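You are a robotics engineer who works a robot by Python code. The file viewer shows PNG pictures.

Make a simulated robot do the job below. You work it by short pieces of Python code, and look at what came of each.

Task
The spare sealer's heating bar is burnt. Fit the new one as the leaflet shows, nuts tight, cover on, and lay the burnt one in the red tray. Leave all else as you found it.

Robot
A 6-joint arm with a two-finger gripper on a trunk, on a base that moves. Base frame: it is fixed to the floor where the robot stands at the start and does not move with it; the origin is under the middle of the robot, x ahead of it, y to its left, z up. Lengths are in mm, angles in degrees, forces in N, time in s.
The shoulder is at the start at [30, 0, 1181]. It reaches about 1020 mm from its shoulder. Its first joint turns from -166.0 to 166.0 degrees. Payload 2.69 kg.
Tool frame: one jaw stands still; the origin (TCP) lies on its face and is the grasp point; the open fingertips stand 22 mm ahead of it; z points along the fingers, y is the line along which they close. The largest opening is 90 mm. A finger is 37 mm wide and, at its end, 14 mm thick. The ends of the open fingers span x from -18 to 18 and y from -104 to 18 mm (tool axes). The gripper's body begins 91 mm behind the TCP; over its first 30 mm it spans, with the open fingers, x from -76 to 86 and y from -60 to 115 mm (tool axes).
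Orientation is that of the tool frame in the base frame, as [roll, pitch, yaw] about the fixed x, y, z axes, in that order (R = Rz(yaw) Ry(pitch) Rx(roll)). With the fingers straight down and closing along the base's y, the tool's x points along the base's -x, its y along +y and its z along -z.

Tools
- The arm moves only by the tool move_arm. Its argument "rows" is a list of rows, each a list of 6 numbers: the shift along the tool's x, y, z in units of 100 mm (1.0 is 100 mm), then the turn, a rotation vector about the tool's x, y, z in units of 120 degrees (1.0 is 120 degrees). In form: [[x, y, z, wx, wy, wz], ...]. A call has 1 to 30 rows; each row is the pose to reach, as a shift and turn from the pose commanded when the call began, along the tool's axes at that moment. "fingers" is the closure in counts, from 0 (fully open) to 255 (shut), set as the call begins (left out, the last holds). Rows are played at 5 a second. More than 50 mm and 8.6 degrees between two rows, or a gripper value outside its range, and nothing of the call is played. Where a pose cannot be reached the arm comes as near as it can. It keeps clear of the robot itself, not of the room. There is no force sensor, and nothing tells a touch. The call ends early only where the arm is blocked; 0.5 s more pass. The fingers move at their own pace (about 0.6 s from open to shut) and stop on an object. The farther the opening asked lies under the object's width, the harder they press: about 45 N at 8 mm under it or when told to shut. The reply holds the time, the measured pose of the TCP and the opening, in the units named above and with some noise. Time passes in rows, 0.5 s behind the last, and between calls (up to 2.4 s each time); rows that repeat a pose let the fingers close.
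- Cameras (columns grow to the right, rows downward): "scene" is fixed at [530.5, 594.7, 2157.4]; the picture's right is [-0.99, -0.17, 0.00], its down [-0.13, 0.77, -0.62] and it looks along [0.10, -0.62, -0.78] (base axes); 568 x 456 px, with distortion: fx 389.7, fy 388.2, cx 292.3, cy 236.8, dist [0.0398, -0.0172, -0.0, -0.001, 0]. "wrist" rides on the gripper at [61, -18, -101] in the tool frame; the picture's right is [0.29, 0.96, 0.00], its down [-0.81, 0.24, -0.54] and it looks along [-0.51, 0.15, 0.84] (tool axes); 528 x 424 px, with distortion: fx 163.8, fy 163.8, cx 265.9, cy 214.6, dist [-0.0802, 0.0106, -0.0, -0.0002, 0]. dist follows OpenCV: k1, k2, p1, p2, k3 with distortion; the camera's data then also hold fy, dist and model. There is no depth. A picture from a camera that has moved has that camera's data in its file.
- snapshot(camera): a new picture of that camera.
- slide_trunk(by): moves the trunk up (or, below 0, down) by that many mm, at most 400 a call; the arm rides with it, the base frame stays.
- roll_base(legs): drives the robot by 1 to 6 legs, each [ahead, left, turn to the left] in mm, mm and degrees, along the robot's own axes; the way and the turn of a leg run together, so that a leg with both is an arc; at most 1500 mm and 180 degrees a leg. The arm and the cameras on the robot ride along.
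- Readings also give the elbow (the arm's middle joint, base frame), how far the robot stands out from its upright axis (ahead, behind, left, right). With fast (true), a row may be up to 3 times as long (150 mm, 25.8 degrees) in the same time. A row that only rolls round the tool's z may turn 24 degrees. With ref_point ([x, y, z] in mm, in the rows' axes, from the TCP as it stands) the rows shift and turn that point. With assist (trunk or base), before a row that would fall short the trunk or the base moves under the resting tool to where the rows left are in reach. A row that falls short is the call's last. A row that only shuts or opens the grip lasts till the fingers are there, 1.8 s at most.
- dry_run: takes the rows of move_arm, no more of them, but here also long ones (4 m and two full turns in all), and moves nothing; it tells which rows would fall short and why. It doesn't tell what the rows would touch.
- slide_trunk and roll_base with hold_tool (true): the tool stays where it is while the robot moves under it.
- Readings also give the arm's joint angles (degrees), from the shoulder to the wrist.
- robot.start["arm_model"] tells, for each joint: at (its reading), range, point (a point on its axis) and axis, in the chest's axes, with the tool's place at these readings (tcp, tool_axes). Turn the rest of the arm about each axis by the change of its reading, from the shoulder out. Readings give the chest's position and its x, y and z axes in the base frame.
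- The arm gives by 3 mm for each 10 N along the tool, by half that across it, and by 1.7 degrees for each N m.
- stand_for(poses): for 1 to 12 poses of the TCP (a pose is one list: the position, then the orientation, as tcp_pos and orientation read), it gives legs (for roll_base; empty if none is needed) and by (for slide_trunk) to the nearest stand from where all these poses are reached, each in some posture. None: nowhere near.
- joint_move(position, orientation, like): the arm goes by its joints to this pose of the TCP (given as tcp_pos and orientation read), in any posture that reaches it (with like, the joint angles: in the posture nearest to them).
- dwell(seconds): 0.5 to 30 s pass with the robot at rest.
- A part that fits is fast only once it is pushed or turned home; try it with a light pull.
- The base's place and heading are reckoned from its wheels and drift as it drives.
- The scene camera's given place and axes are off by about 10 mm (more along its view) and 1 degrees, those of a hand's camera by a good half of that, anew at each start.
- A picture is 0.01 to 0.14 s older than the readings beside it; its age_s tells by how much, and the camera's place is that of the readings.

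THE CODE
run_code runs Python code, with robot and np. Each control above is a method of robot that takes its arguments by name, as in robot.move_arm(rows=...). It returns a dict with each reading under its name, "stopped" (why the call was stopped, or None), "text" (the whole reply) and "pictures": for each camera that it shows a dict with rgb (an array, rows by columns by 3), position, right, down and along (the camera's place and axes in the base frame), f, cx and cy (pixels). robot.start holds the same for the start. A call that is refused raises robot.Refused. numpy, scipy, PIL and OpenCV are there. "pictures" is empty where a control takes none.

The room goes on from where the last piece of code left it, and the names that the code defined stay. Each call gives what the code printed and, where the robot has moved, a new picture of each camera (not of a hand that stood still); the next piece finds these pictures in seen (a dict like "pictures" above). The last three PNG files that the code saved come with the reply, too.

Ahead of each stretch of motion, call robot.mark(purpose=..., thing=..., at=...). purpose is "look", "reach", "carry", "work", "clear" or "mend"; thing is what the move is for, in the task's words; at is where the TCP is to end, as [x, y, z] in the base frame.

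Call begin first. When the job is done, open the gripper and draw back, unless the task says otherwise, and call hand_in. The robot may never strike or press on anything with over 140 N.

Request:
begin()

```text
The code runs in /workdir/runs/start0.
time_s: 0.0
tcp_pos: [517.5, 62.3, 1106.9]
orientation: [180.0, -0.1, 180.0]
opening: 90.1
joint angles: [-7.3, 19.2, 0.0, 109.6, 0.0, 51.0, 7.3]
elbow: [198.4, 21.4, 1548.9]
trunk travel left (down, up): [-250.0, 290.0]
robot x, y, heading: [-1.2, -4.0, -0.3]
stands out: [605.0, 270.0, 270.0, 270.0]
chest position: [2.1, 0.5, 1181.0]
chest axes: [[1.0, 0.0, -0.0027], [0.0, 1.0, -0.0003], [0.0027, 0.0003, 1.0]]
at 0 s; pictures: scene, wrist
```

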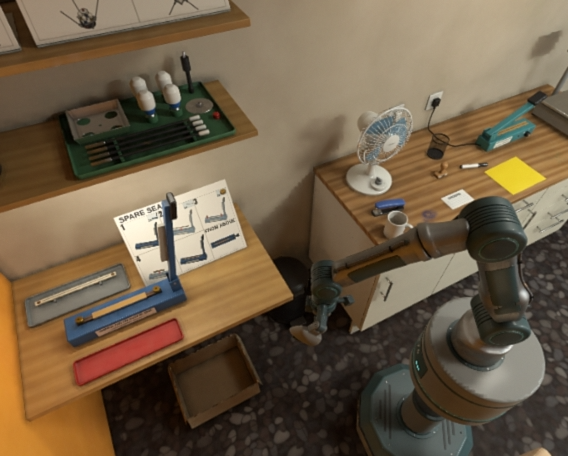

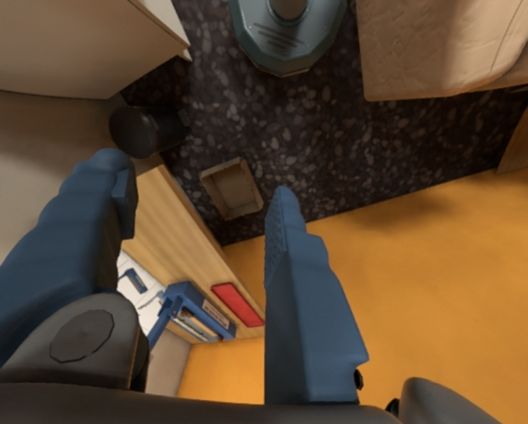

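```python
from PIL import Image
import cv2, json
s=robot.start
for k,v in s.items():
    if k!='pictures': print(k, v)
for c,p in s['pictures'].items():
    print(c,{k:v for k,v in p.items() if k!='rgb'})
im=s['pictures']['scene']['rgb']
Image.fromarray(im).crop((0,160,300,420)).resize((1500,1300),Image.LANCZOS).save('a.png')
Image.fromarray(im).crop((0,0,300,220)).resize((1500,1100),Image.LANCZOS).save('b.png')
Image.fromarray(im).resize((568*2,456*2),Image.LANCZOS).save('c.png')
```

```text
stopped None
text time_s: 0.0
tcp_pos: [517.5, 62.3, 1106.9]
orientation: [180.0, -0.1, 180.0]
opening: 90.1
joint angles: [-7.3, 19.2, 0.0, 109.6, 0.0, 51.0, 7.3]
elbow: [198.4, 21.4, 1548.9]
trunk travel left (down, up): [-250.0, 290.0]
robot x, y, heading: [-1.2, -4.0, -0.3]
stands out: [605.0, 270.0, 270.0, 270.0]
chest position: [2.1, 0.5, 1181.0]
chest axes: [[1.0, 0.0, -0.0027], [0.0, 1.0, -0.0003], [0.0027, 0.0003, 1.0]]
time_s 0.0
tcp_pos [517.5, 62.3, 1106.9]
orientation [180.0, -0.1, 180.0]
opening 90.1
joint angles [-7.3, 19.2, 0.0, 109.6, 0.0, 51.0, 7.3]
elbow [198.4, 21.4, 1548.9]
trunk travel left (down, up) [-250.0, 290.0]
robot x, y, heading [-1.2, -4.0, -0.3]
stands out [605.0, 270.0, 270.0, 270.0]
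chest position [2.1, 0.5, 1181.0]
chest axes [[1.0, 0.0, -0.0027], [0.0, 1.0, -0.0003], [0.0027, 0.0003, 1.0]]
arm_model {'at': [-7.31, 19.25, 0.0, 109.64, -0.03, 51.02, 7.33], 'range': [[-164.0, 164.0], [-84.0, 118.0], [0.0, 0.0], [2.0, 147.0], [-164.0, 164.0], [-115.0, 115.0], [-172.0, 172.0]], 'point': [[27.3, -0.3, -172.4], [26.8, -0.3, 0.7], [66.3, 4.7, 115.7], [195.5, 21.3, 371.1], [312.7, 36.4, 327.0], [509.7, 61.7, 167.7], [510.0, 61.7, 97.7]], 'axis': [[0.0027, 0.0003, -1.0], [-0.1273, 0.9919, -0.0001], [0.0, 0.0, 0.0], [-0.1273, 0.9919, -0.0001], [0.7737, 0.0992, -0.6257], [-0.1276, 0.9918, -0.0004], [0.0043, 0.0001, -1.0]], 'slides': [False, False, False, False, False, False, False], 'tcp': [510.7, 61.7, -70.3], 'tool_axes': [[-1.0, 0.0, -0.0043], [0.0, 1.0, 0.0001], [0.0043, 0.0001, -1.0]]}
scene {'position': array([ 530.5,  594.7, 2157.4]), 'right': array([-0.9862, -0.1653,  0.    ]), 'down': array([-0.1292,  0.7707, -0.624 ]), 'along': array([ 0.1032, -0.6154, -0.7815]), 'f': 389.7, 'cx': 292.3, 'cy': 236.8, 'fy': 388.2, 'dist': array([ 0.0398, -0.0172, -0.    , -0.001 ,  0.    ]), 'model': 'radial', 'age_s': 0.083}
wrist {'position': array([ 456.9,   45.1, 1207.5]), 'right': array([-0.2882,  0.9576, -0.0011]), 'down': array([0.8087, 0.2439, 0.5354]), 'along': array([ 0.5129,  0.1534, -0.8446]), 'f': 163.8, 'cx': 265.9, 'cy': 214.6, 'fy': 163.8, 'dist': array([-0.0802,  0.0106, -0.    , -0.0002,  0.    ]), 'model': 'radial', 'age_s': 0.02}
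at 0 s; pictures: a.png, b.png, c.png
```

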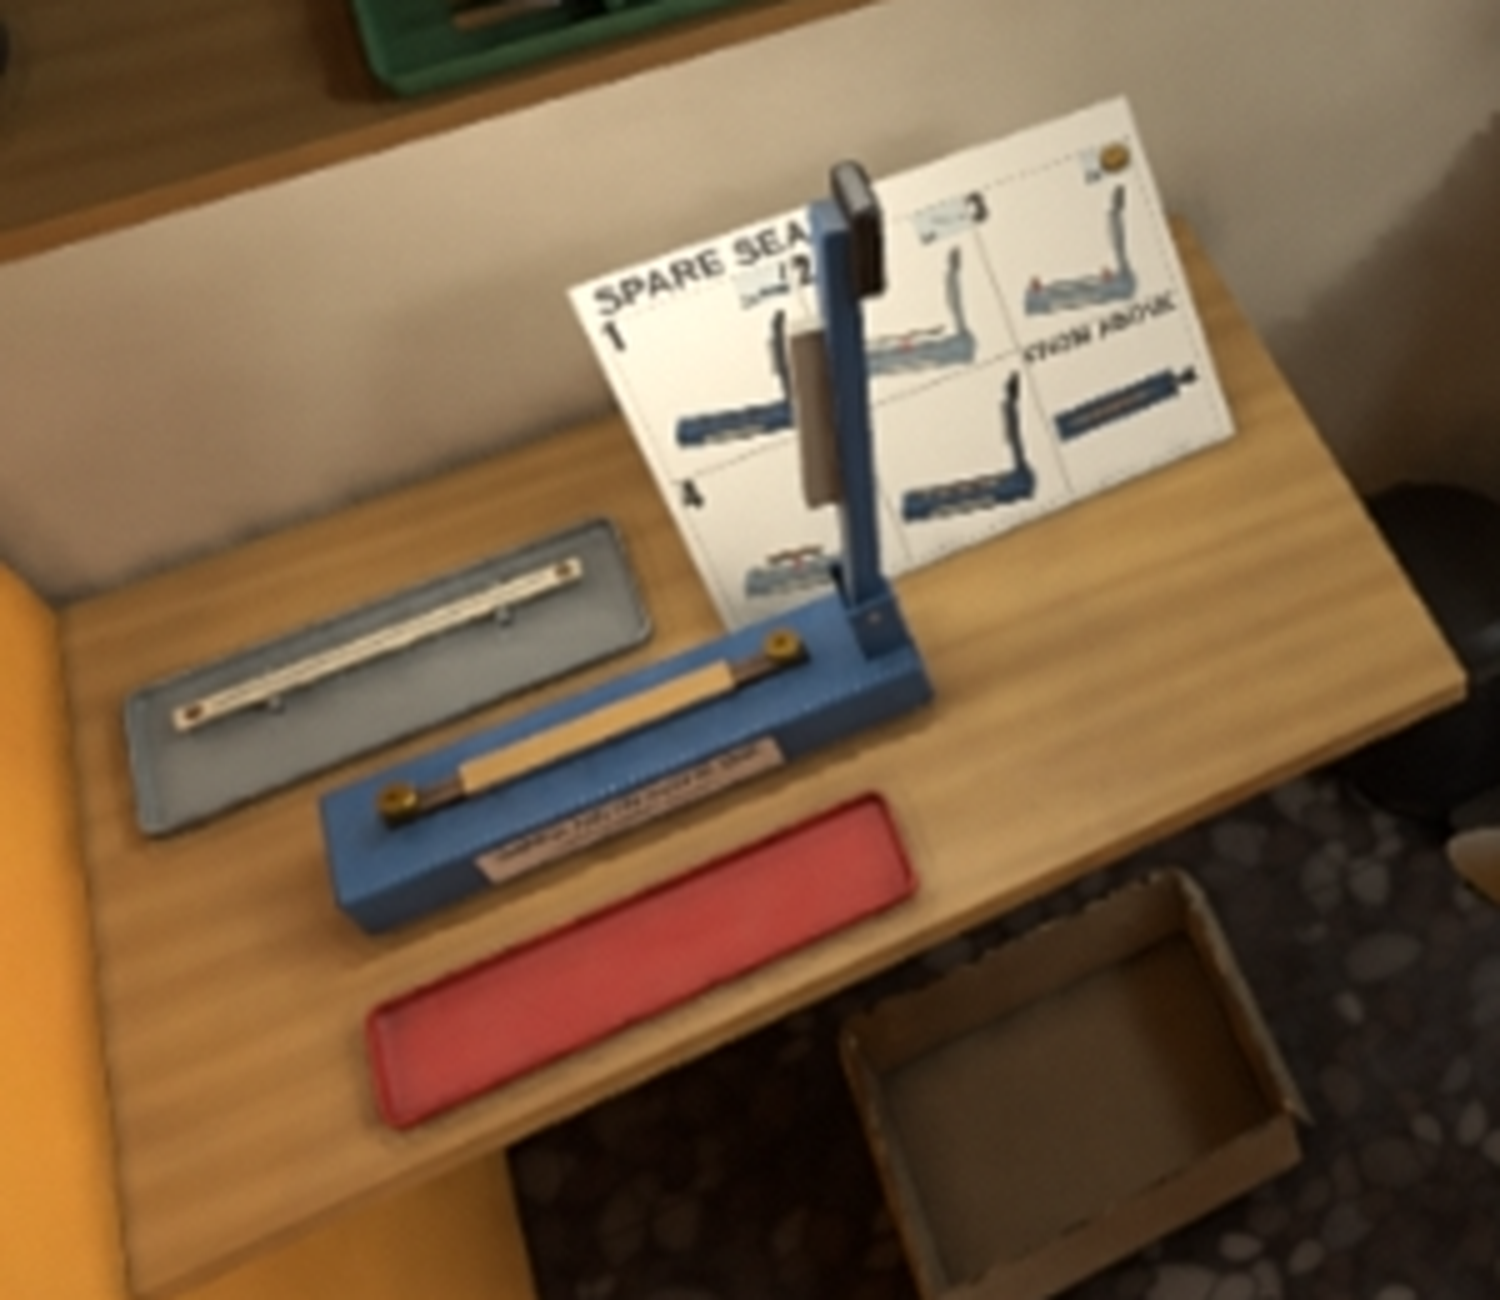

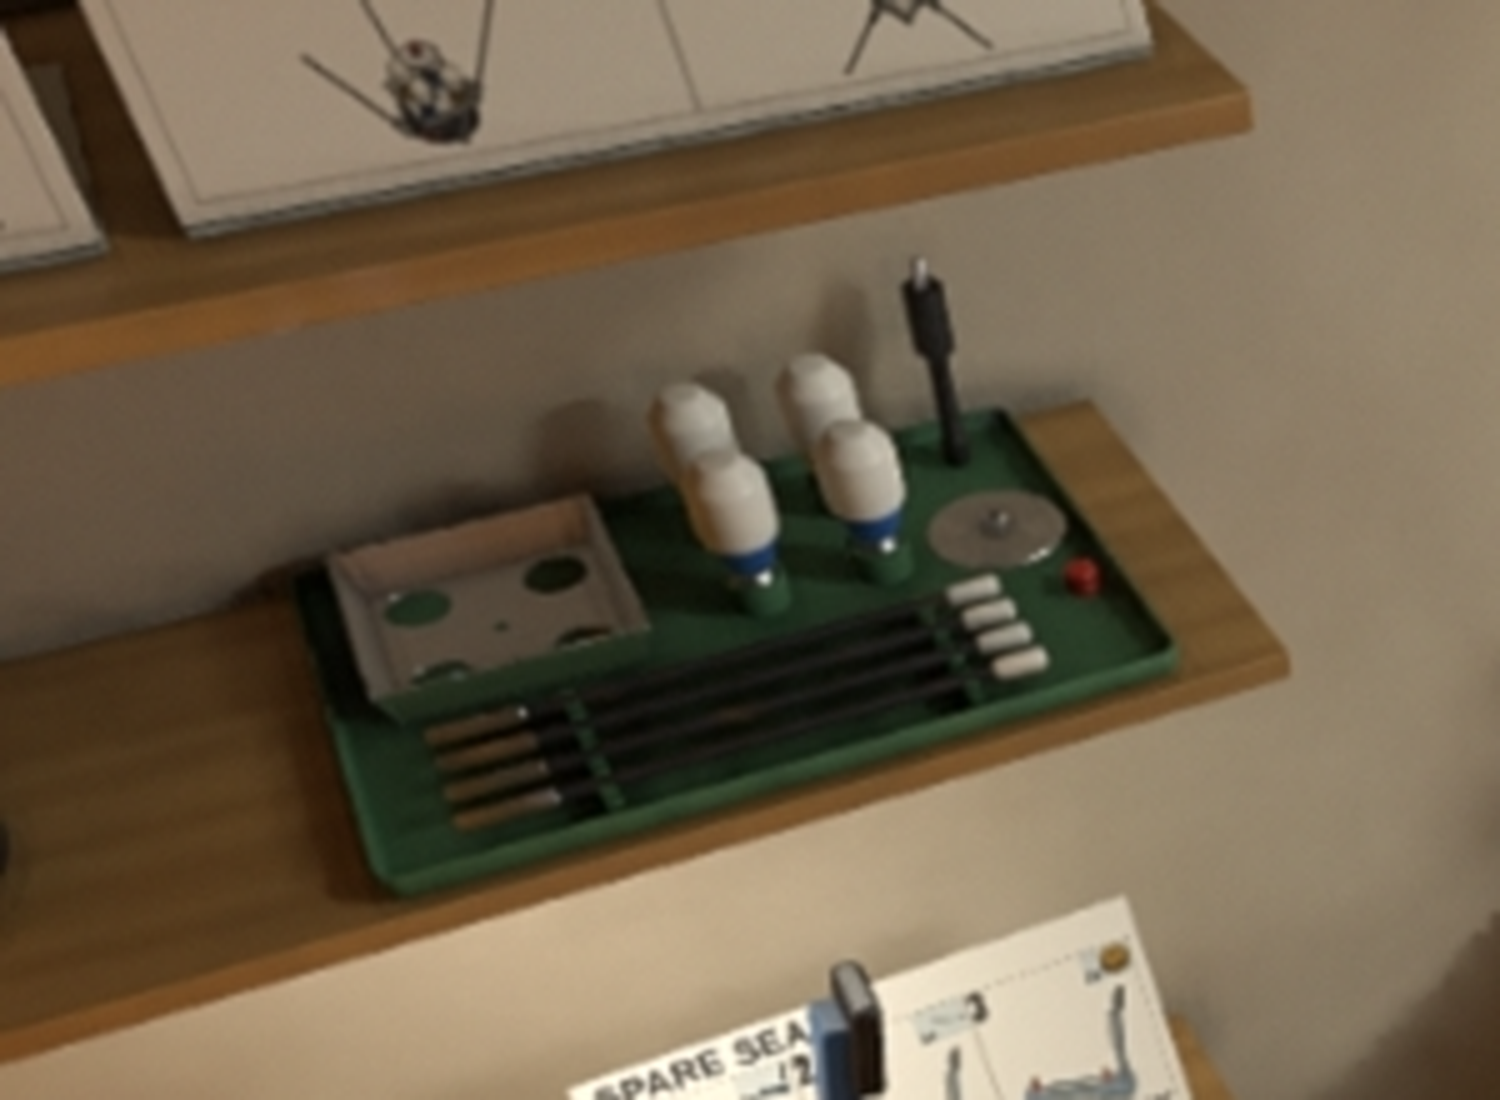

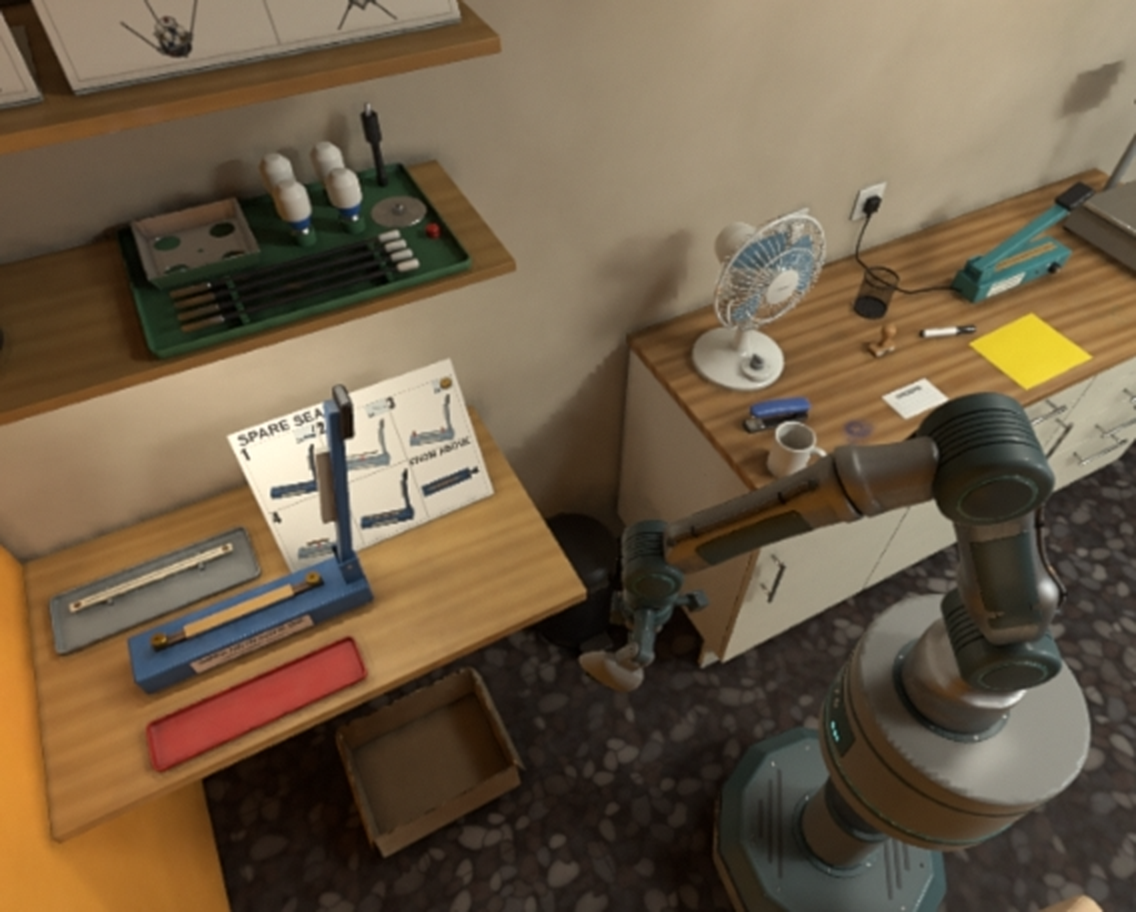

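```python
from scipy.spatial.transform import Rotation as Rot
from scipy.optimize import least_squares
import time
def snap(cam,n=1):
    ps=[]
    for i in range(n):
        r=robot.snapshot(camera=cam); ps.append(r['pictures'][cam])
    p=dict(ps[-1]); p['rgb']=np.mean([q['rgb'].astype(float) for q in ps],0)
    for k in ('position','right','down','along'): p[k]=np.mean([q[k] for q in ps],0)
    p['reading']={k:v for k,v in r.items() if k not in('pictures','text')}
    return p
def K(p): return np.array([[p['f'],0,p['cx']],[0,p['fy'],p['cy']],[0,0,1.]])
def Rc(p):
    M=np.array([p['right'],p['down'],p['along']]).T
    u,_,vt=np.linalg.svd(M); return u@vt
def ray(p,uv):
    n=cv2.undistortPointsIter(np.array(uv,float).reshape(1,1,2),K(p),np.array(p['dist'],float),None,None,(3,100,1e-9)).ravel()
    d=Rc(p)@np.array([n[0],n[1],1]); return np.array(p['position'],float),d/np.linalg.norm(d)
def onz(p,uv,z):
    o,d=ray(p,uv); return o+d*(z-o[2])/d[2]
def proj(p,X):
    X=np.atleast_2d(np.array(X,float)); c=(X-p['position'])@Rc(p)
    uv,_=cv2.projectPoints(c,np.zeros(3),np.zeros(3),K(p),np.array(p['dist'],float)); return uv.reshape(-1,2)
def tri(obs):
    A=np.zeros((3,3));b=np.zeros(3);L=[]
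    for p,uv in obs:
        o,d=ray(p,uv);M=np.eye(3)-np.outer(d,d);A+=M;b+=M@o;L.append((M,o))
    X=np.linalg.solve(A,b); return X,[round(float(np.linalg.norm(M@(X-o))),1) for M,o in L]
def crop(p,box,sc,name,grid=0,pts=None,gam=1.0):
    im=p['rgb'] if isinstance(p,dict) else p
    im=(255*(np.clip(im,0,255)/255.)**gam)
    x0,y0,x1,y1=box
    c=cv2.resize(im[y0:y1,x0:x1].astype(np.float32),None,fx=sc,fy=sc,interpolation=cv2.INTER_CUBIC)
    c=np.ascontiguousarray(np.clip(c,0,255).astype(np.uint8))
    if grid:
        for x in range((x0//grid+1)*grid,x1,grid):
            X=int((x-x0+.5)*sc); cv2.line(c,(X,0),(X,10),(0,255,255),1); cv2.putText(c,str(x),(X-12,22),0,.4,(0,255,255),1)
            for y in range((y0//grid+1)*grid,y1,grid): cv2.circle(c,(X,int((y-y0+.5)*sc)),1,(0,255,255),-1)
        for y in range((y0//grid+1)*grid,y1,grid):
            Y=int((y-y0+.5)*sc); cv2.line(c,(0,Y),(10,Y),(0,255,255),1); cv2.putText(c,str(y),(12,Y+4),0,.4,(0,255,255),1)
    if pts is not None:
        for u,v in pts: cv2.drawMarker(c,(int((u-x0+.5)*sc),int((v-y0+.5)*sc)),(255,0,255),0,9,1)
    Image.fromarray(c).save(name)
t=time.time()
S0=snap('scene',10); W0=snap('wrist',10)
print(time.time()-t, S0['reading'])
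crop(S0,(105,170,255,300),9,'a.png')
crop(S0,(10,250,200,395),8,'b.png',grid=10)
crop(W0,(100,150,280,360),7,'c.png',grid=10)
```

```text
5.5745532512664795 {'stopped': None, 'taken': ''}
at 0 s; pictures: a.png, b.png, c.png
```

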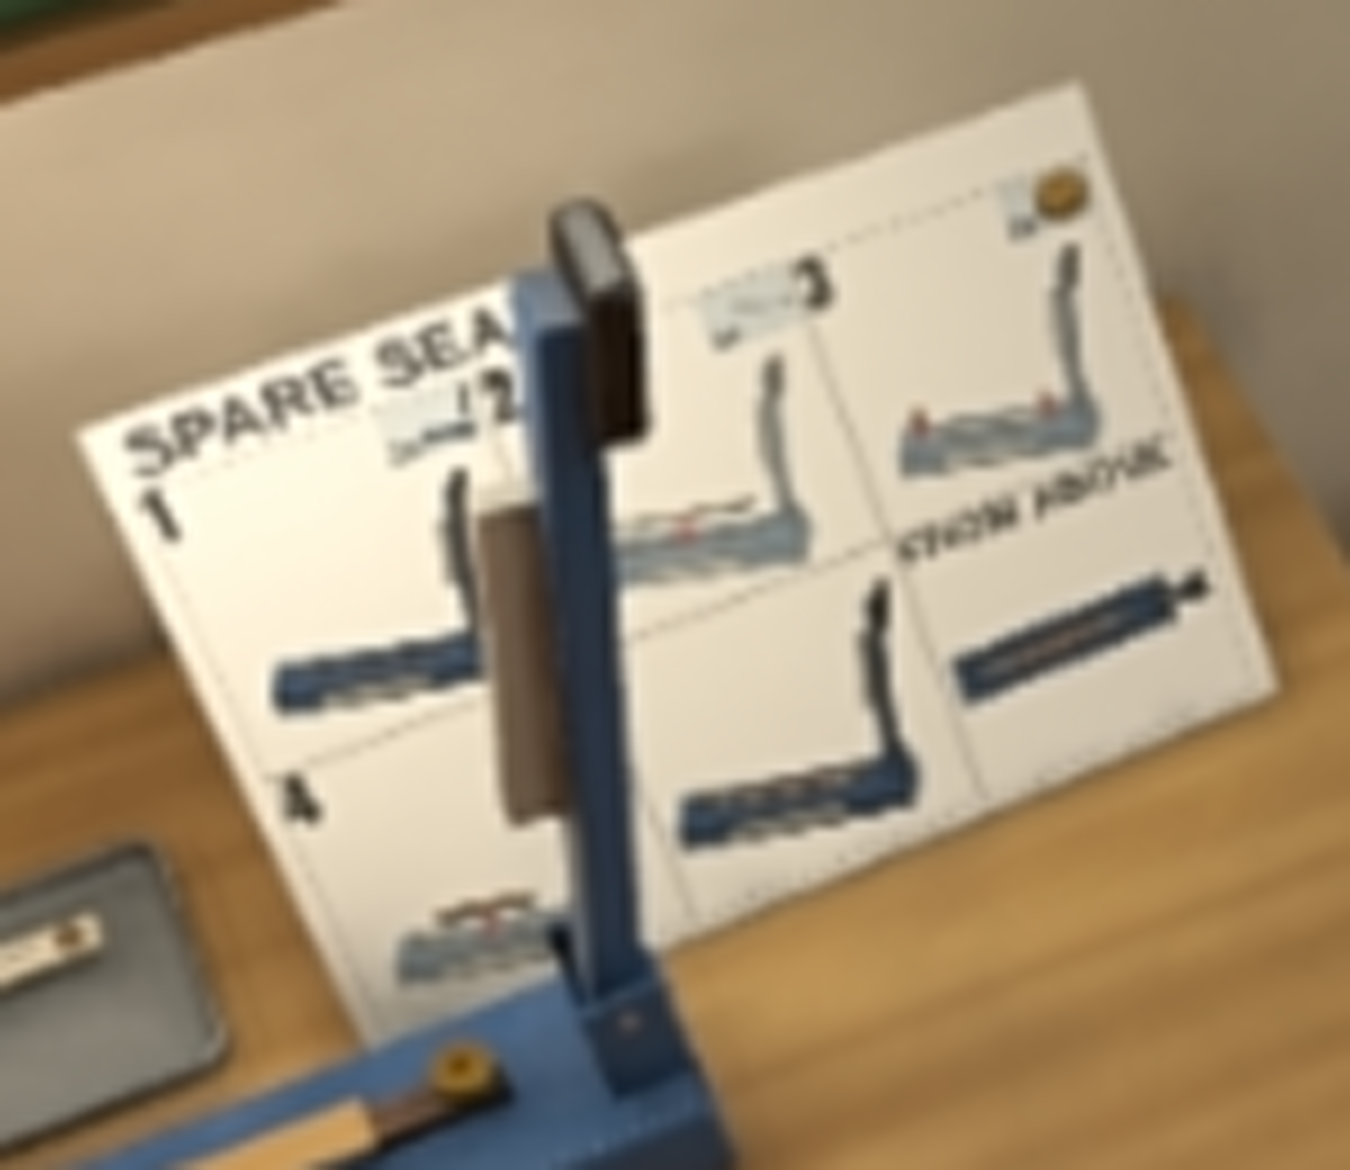

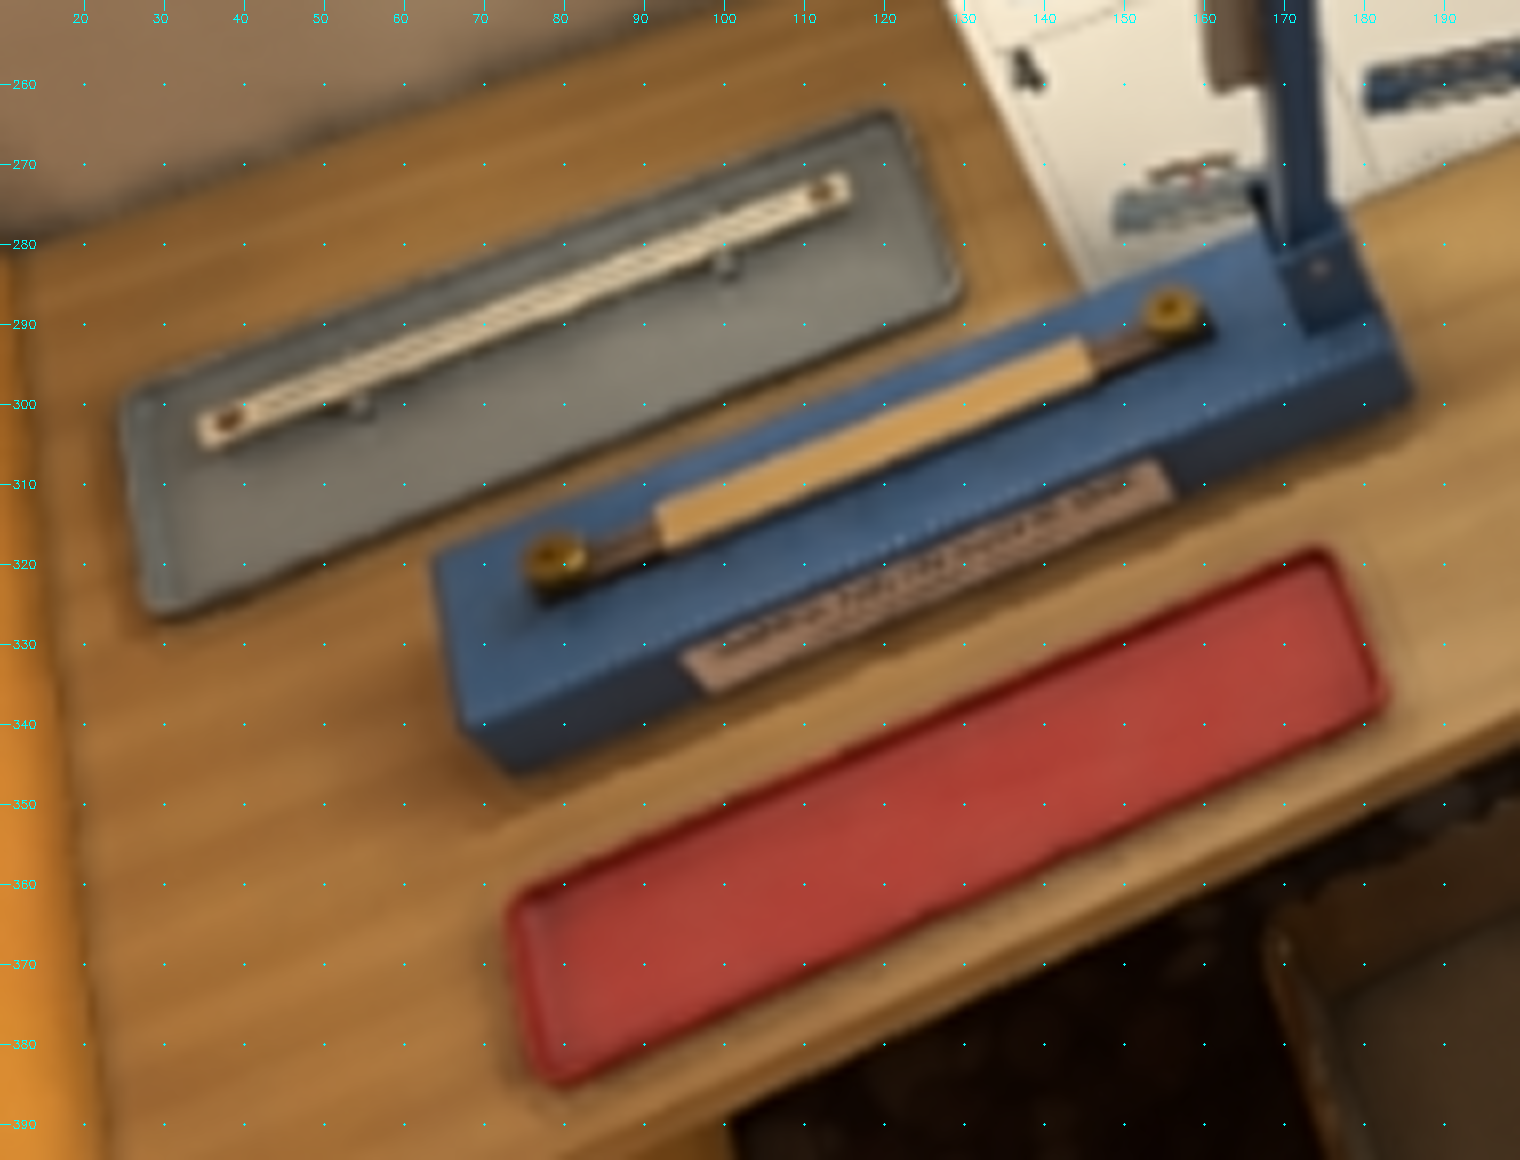

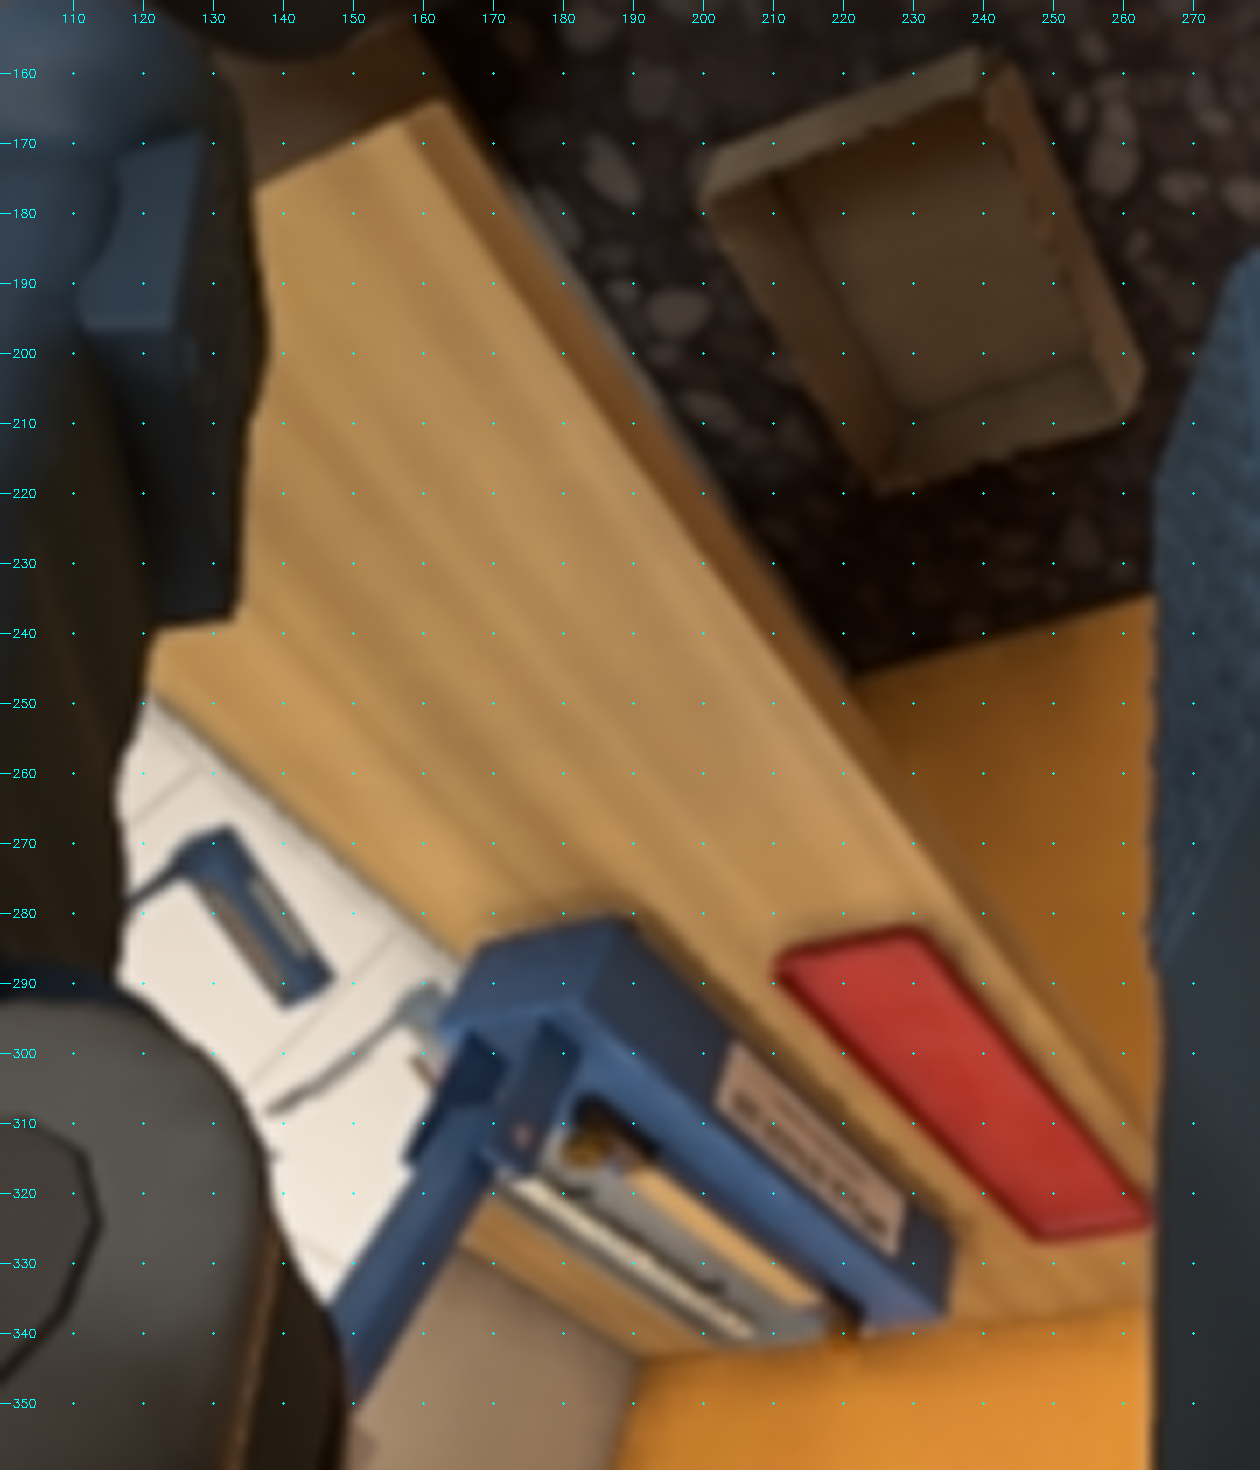

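```python
np.set_printoptions(precision=1,suppress=True)
for n,a,b in [('desk corner',(292.5,296.5),(156.5,167)),('red R far',(175.5,317.5),(209.5,286)),('red R near',(183.5,338),(230.5,281)),('red L far',(72,362),(247,327.5)),('red L near',(78.5,386),(264,324.5)),
 ('sealer top R near',(182.5,292),(182,293.5)),('sealer bot R near',(186.5,299.5),(189.5,280)),('sealer top L near',(67,340),(234.5,338)),('sealer bot L near',(73.5,346.5),(235.5,326)),('pin',(174.5,283),(174.3,311.7)),('nutR',(155.6,288),(182,315))]:
    print(n,*tri([(S0,a),(W0,b)]))
```

```text
desk corner [ 662.1 -204.9  763.3] [8.5, 8.5]
red R far [1072.8   -1.7  825.1] [1.1, 1.1]
red R near [1015.7   71.9  824.3] [0.1, 0.1]
red L far [1354.4  217.6  839.5] [2.9, 2.9]
red L near [1291.6  288.9  840.8] [2.9, 2.9]
sealer top R near [1062.   -84.4  880.8] [3.6, 3.6]
sealer bot R near [1057.3  -80.3  826.7] [0.7, 0.7]
sealer top L near [1380.5  163.7  886.1] [1.6, 1.6]
sealer bot L near [1385.   162.1  827.9] [2.5, 2.5]
pin [1079.5  -86.5  938.8] [4.8, 4.8]
nutR [1151.7  -69.9  913.8] [5.9, 5.9]
at 0 s; pictures: none, as the robot has not moved
```

```python
def ortho(p,z,xr,yr,res,name=None,M=None,o=None,grid=100):
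    xs=np.arange(xr[0],xr[1],res); ys=np.arange(yr[1],yr[0],-res)
    X,Y=np.meshgrid(xs,ys); P=np.stack([X.ravel(),Y.ravel(),np.full(X.size,z)],1)
    if M is not None: P=P@M.T+o
    c=(P-p['position'])@Rc(p)
    x=c[:,0]/c[:,2];y=c[:,1]/c[:,2];r2=x*x+y*y;k1,k2,p1,p2,k3=p['dist']
    f=1+k1*r2+k2*r2*r2
    u=p['f']*(x*f+2*p1*x*y+p2*(r2+2*x*x))+p['cx'];v=p['fy']*(y*f+p1*(r2+2*y*y)+2*p2*x*y)+p['cy']
    u[(c[:,2]<=0)|(r2>9)]=-100
    im=cv2.remap(p['rgb'].astype(np.float32),u.reshape(X.shape).astype(np.float32),v.reshape(X.shape).astype(np.float32),cv2.INTER_CUBIC)
    im=np.ascontiguousarray(np.clip(im,0,255).astype(np.uint8))
    if grid:
        for gx in range(int(np.ceil(xr[0]/grid))*grid,int(xr[1]),grid):
            cv2.putText(im,str(gx),(int((gx-xr[0])/res)-12,12),0,.4,(0,255,255),1)
            for gy in range(int(np.ceil(yr[0]/grid))*grid,int(yr[1]),grid):
                cv2.drawMarker(im,(int((gx-xr[0])/res),int((yr[1]-gy)/res)),(0,255,255),0,5,1)
        for gy in range(int(np.ceil(yr[0]/grid))*grid,int(yr[1]),grid):
            cv2.putText(im,str(gy),(2,int((yr[1]-gy)/res)+4),0,.4,(0,255,255),1)
    if name: Image.fromarray(im).save(name)
    return im
ortho(S0,820,(400,1700),(-700,600),1.0,'a.png')
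ortho(W0,820,(400,1700),(-700,600),1.0,'b.png')
ortho(W0,0,(-800,2200),(-1200,1800),2.5,'c.png',grid=200)
for n,a in [('corner',(292.5,296.5)),('back right',(236,203)),('front left',(26,417)),('back left',(12,281))]: print(n,onz(S0,a,820))
```

```text
corner [ 656.7 -163.   820. ]
back right [1002.5 -616.4  820. ]
front left [1414.8  401.4  820. ]
back left [1764.6  -53.1  820. ]
at 0 s; pictures: a.png, b.png, c.png
```

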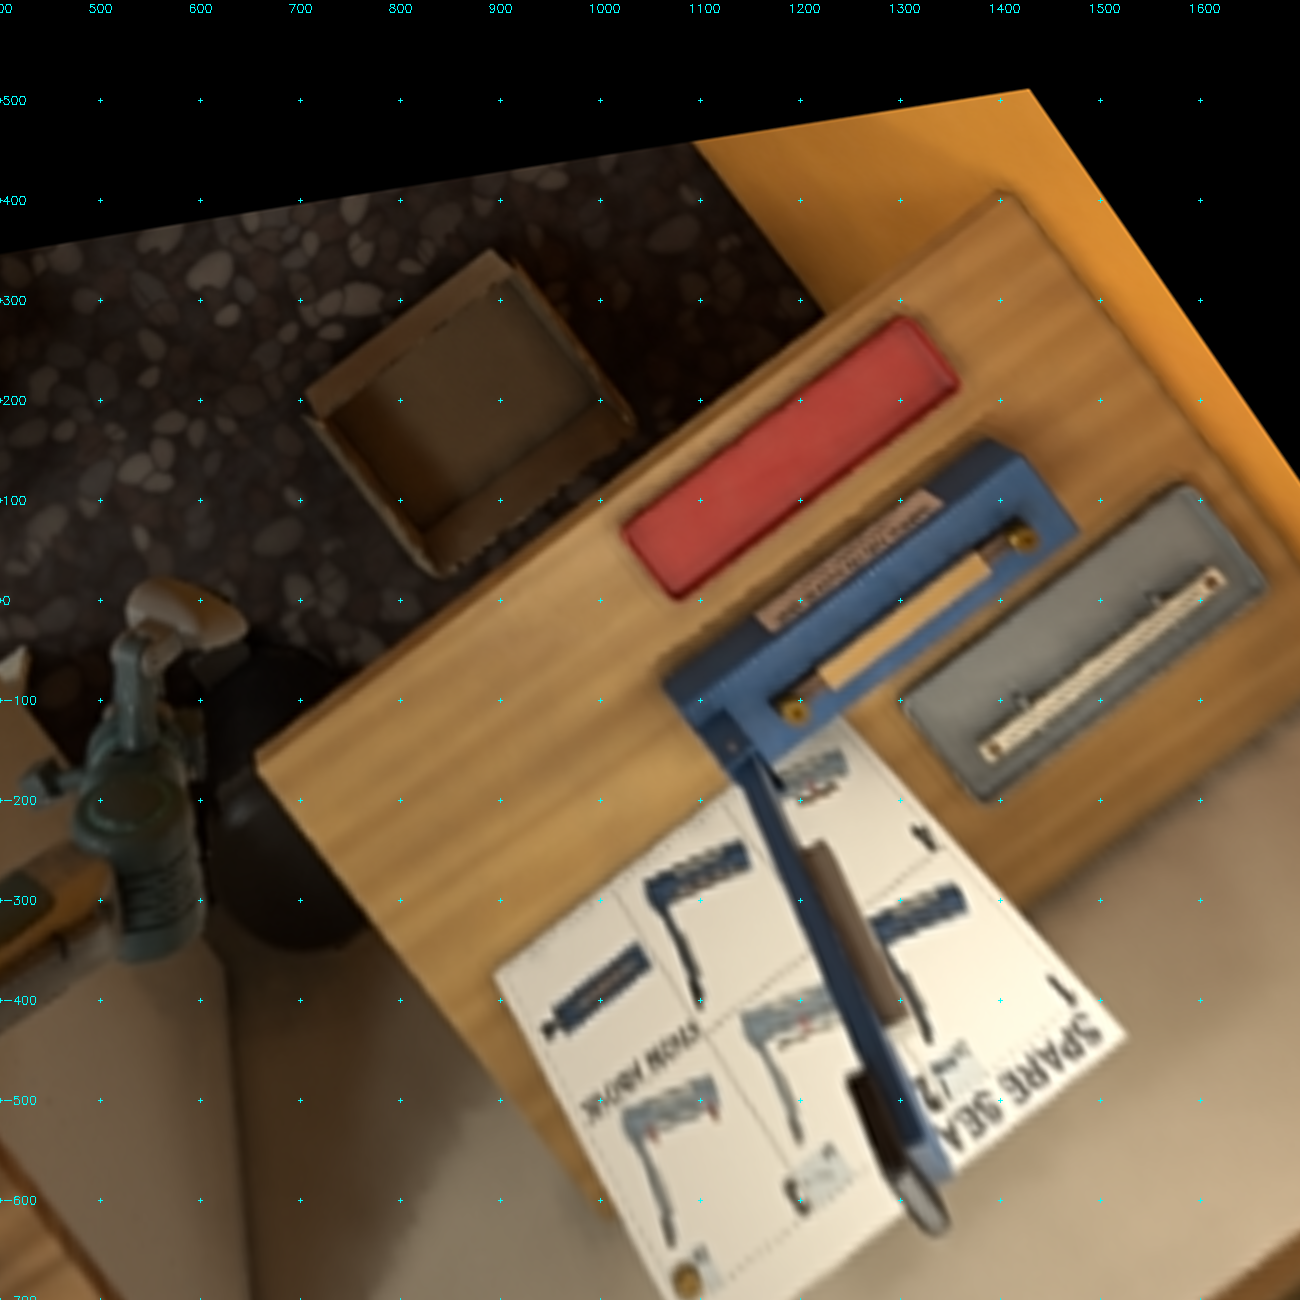

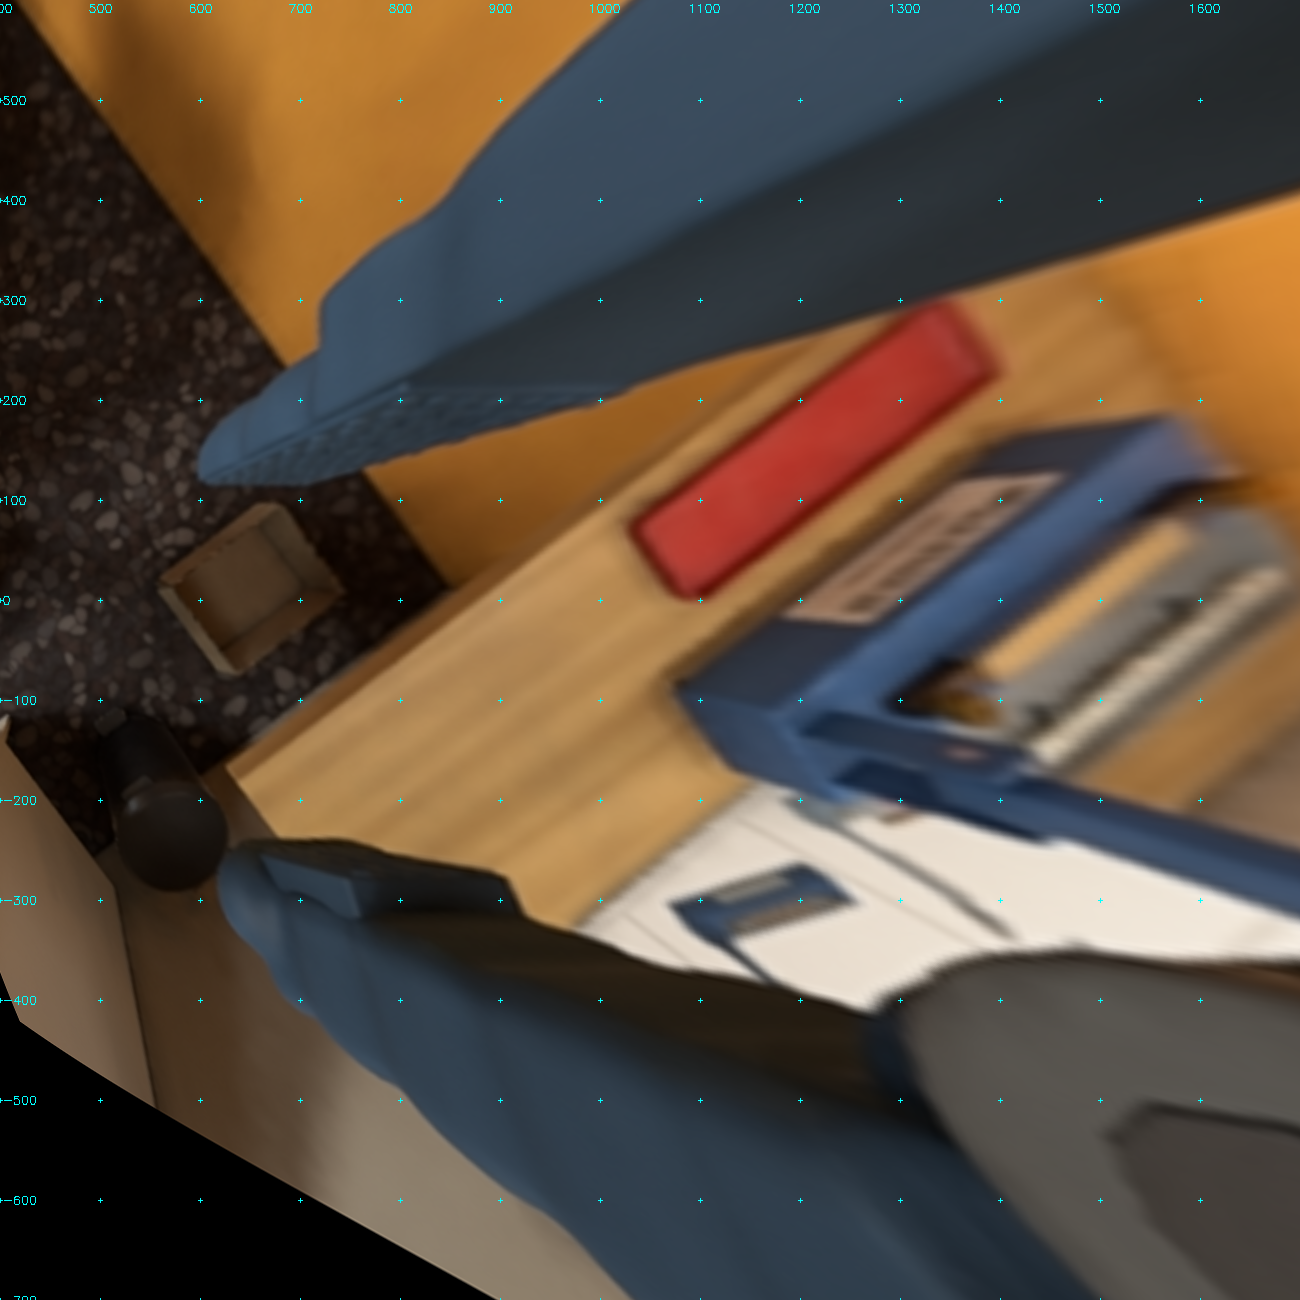

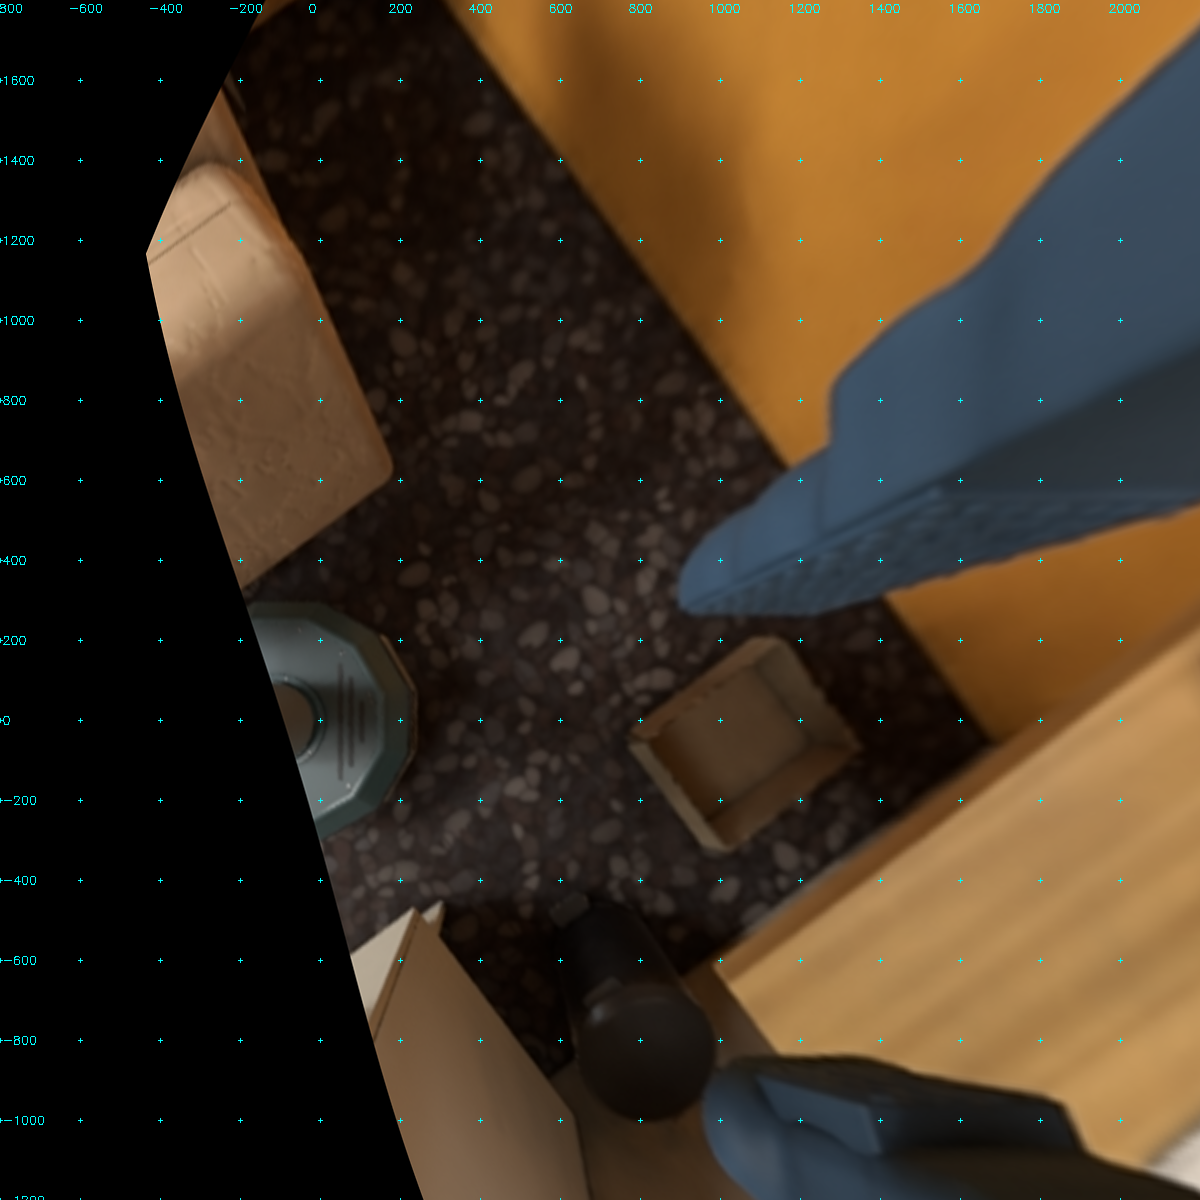

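```python
crop(S0,(270,240,380,360),10,'a.png',gam=0.6,grid=10)
crop(W0,(0,0,528,424),2.6,'b.png',gam=0.7,grid=20)
crop(S0,(150,320,290,440),9,'c.png',gam=0.6,grid=10)
ang=np.radians(-53.4)
DM=np.array([[np.cos(ang),-np.sin(ang),0],[np.sin(ang),np.cos(ang),0],[0,0,1]]); DO=np.array([657.,-163,0])
def toD(P): return (np.array(P,float)-DO)@DM
def frD(P): return np.array(P,float)@DM.T+DO
def onplane(p,uv,n,X0):
    o,d=ray(p,uv); return o+d*((X0-o)@n)/(d@n)
for n,a in [('corner',(292.5,296.5)),('back right',(236,203)),('front left',(26,417)),('back left',(12,281))]: print(n,toD(onz(S0,a,822)))
sh=onplane(S0,(218,80),DM[:,0],frD([570,0,0])); print('shelf back',toD(sh), toD(onz(S0,(257.5,130),sh[2])))
print('robot',toD([0,0,0]))
```

```text
corner [ -1.2   0.3 822. ]
back right [568.2   7.6 822. ]
front left [ -2.3 944.  822. ]
back left [570.3 953.9 822. ]
shelf back [ 570.    -1.7 1433.8] [ 249.1   -8.4 1433.8]
robot [-522.6 -430.3    0. ]
at 0 s; pictures: a.png, b.png, c.png
```

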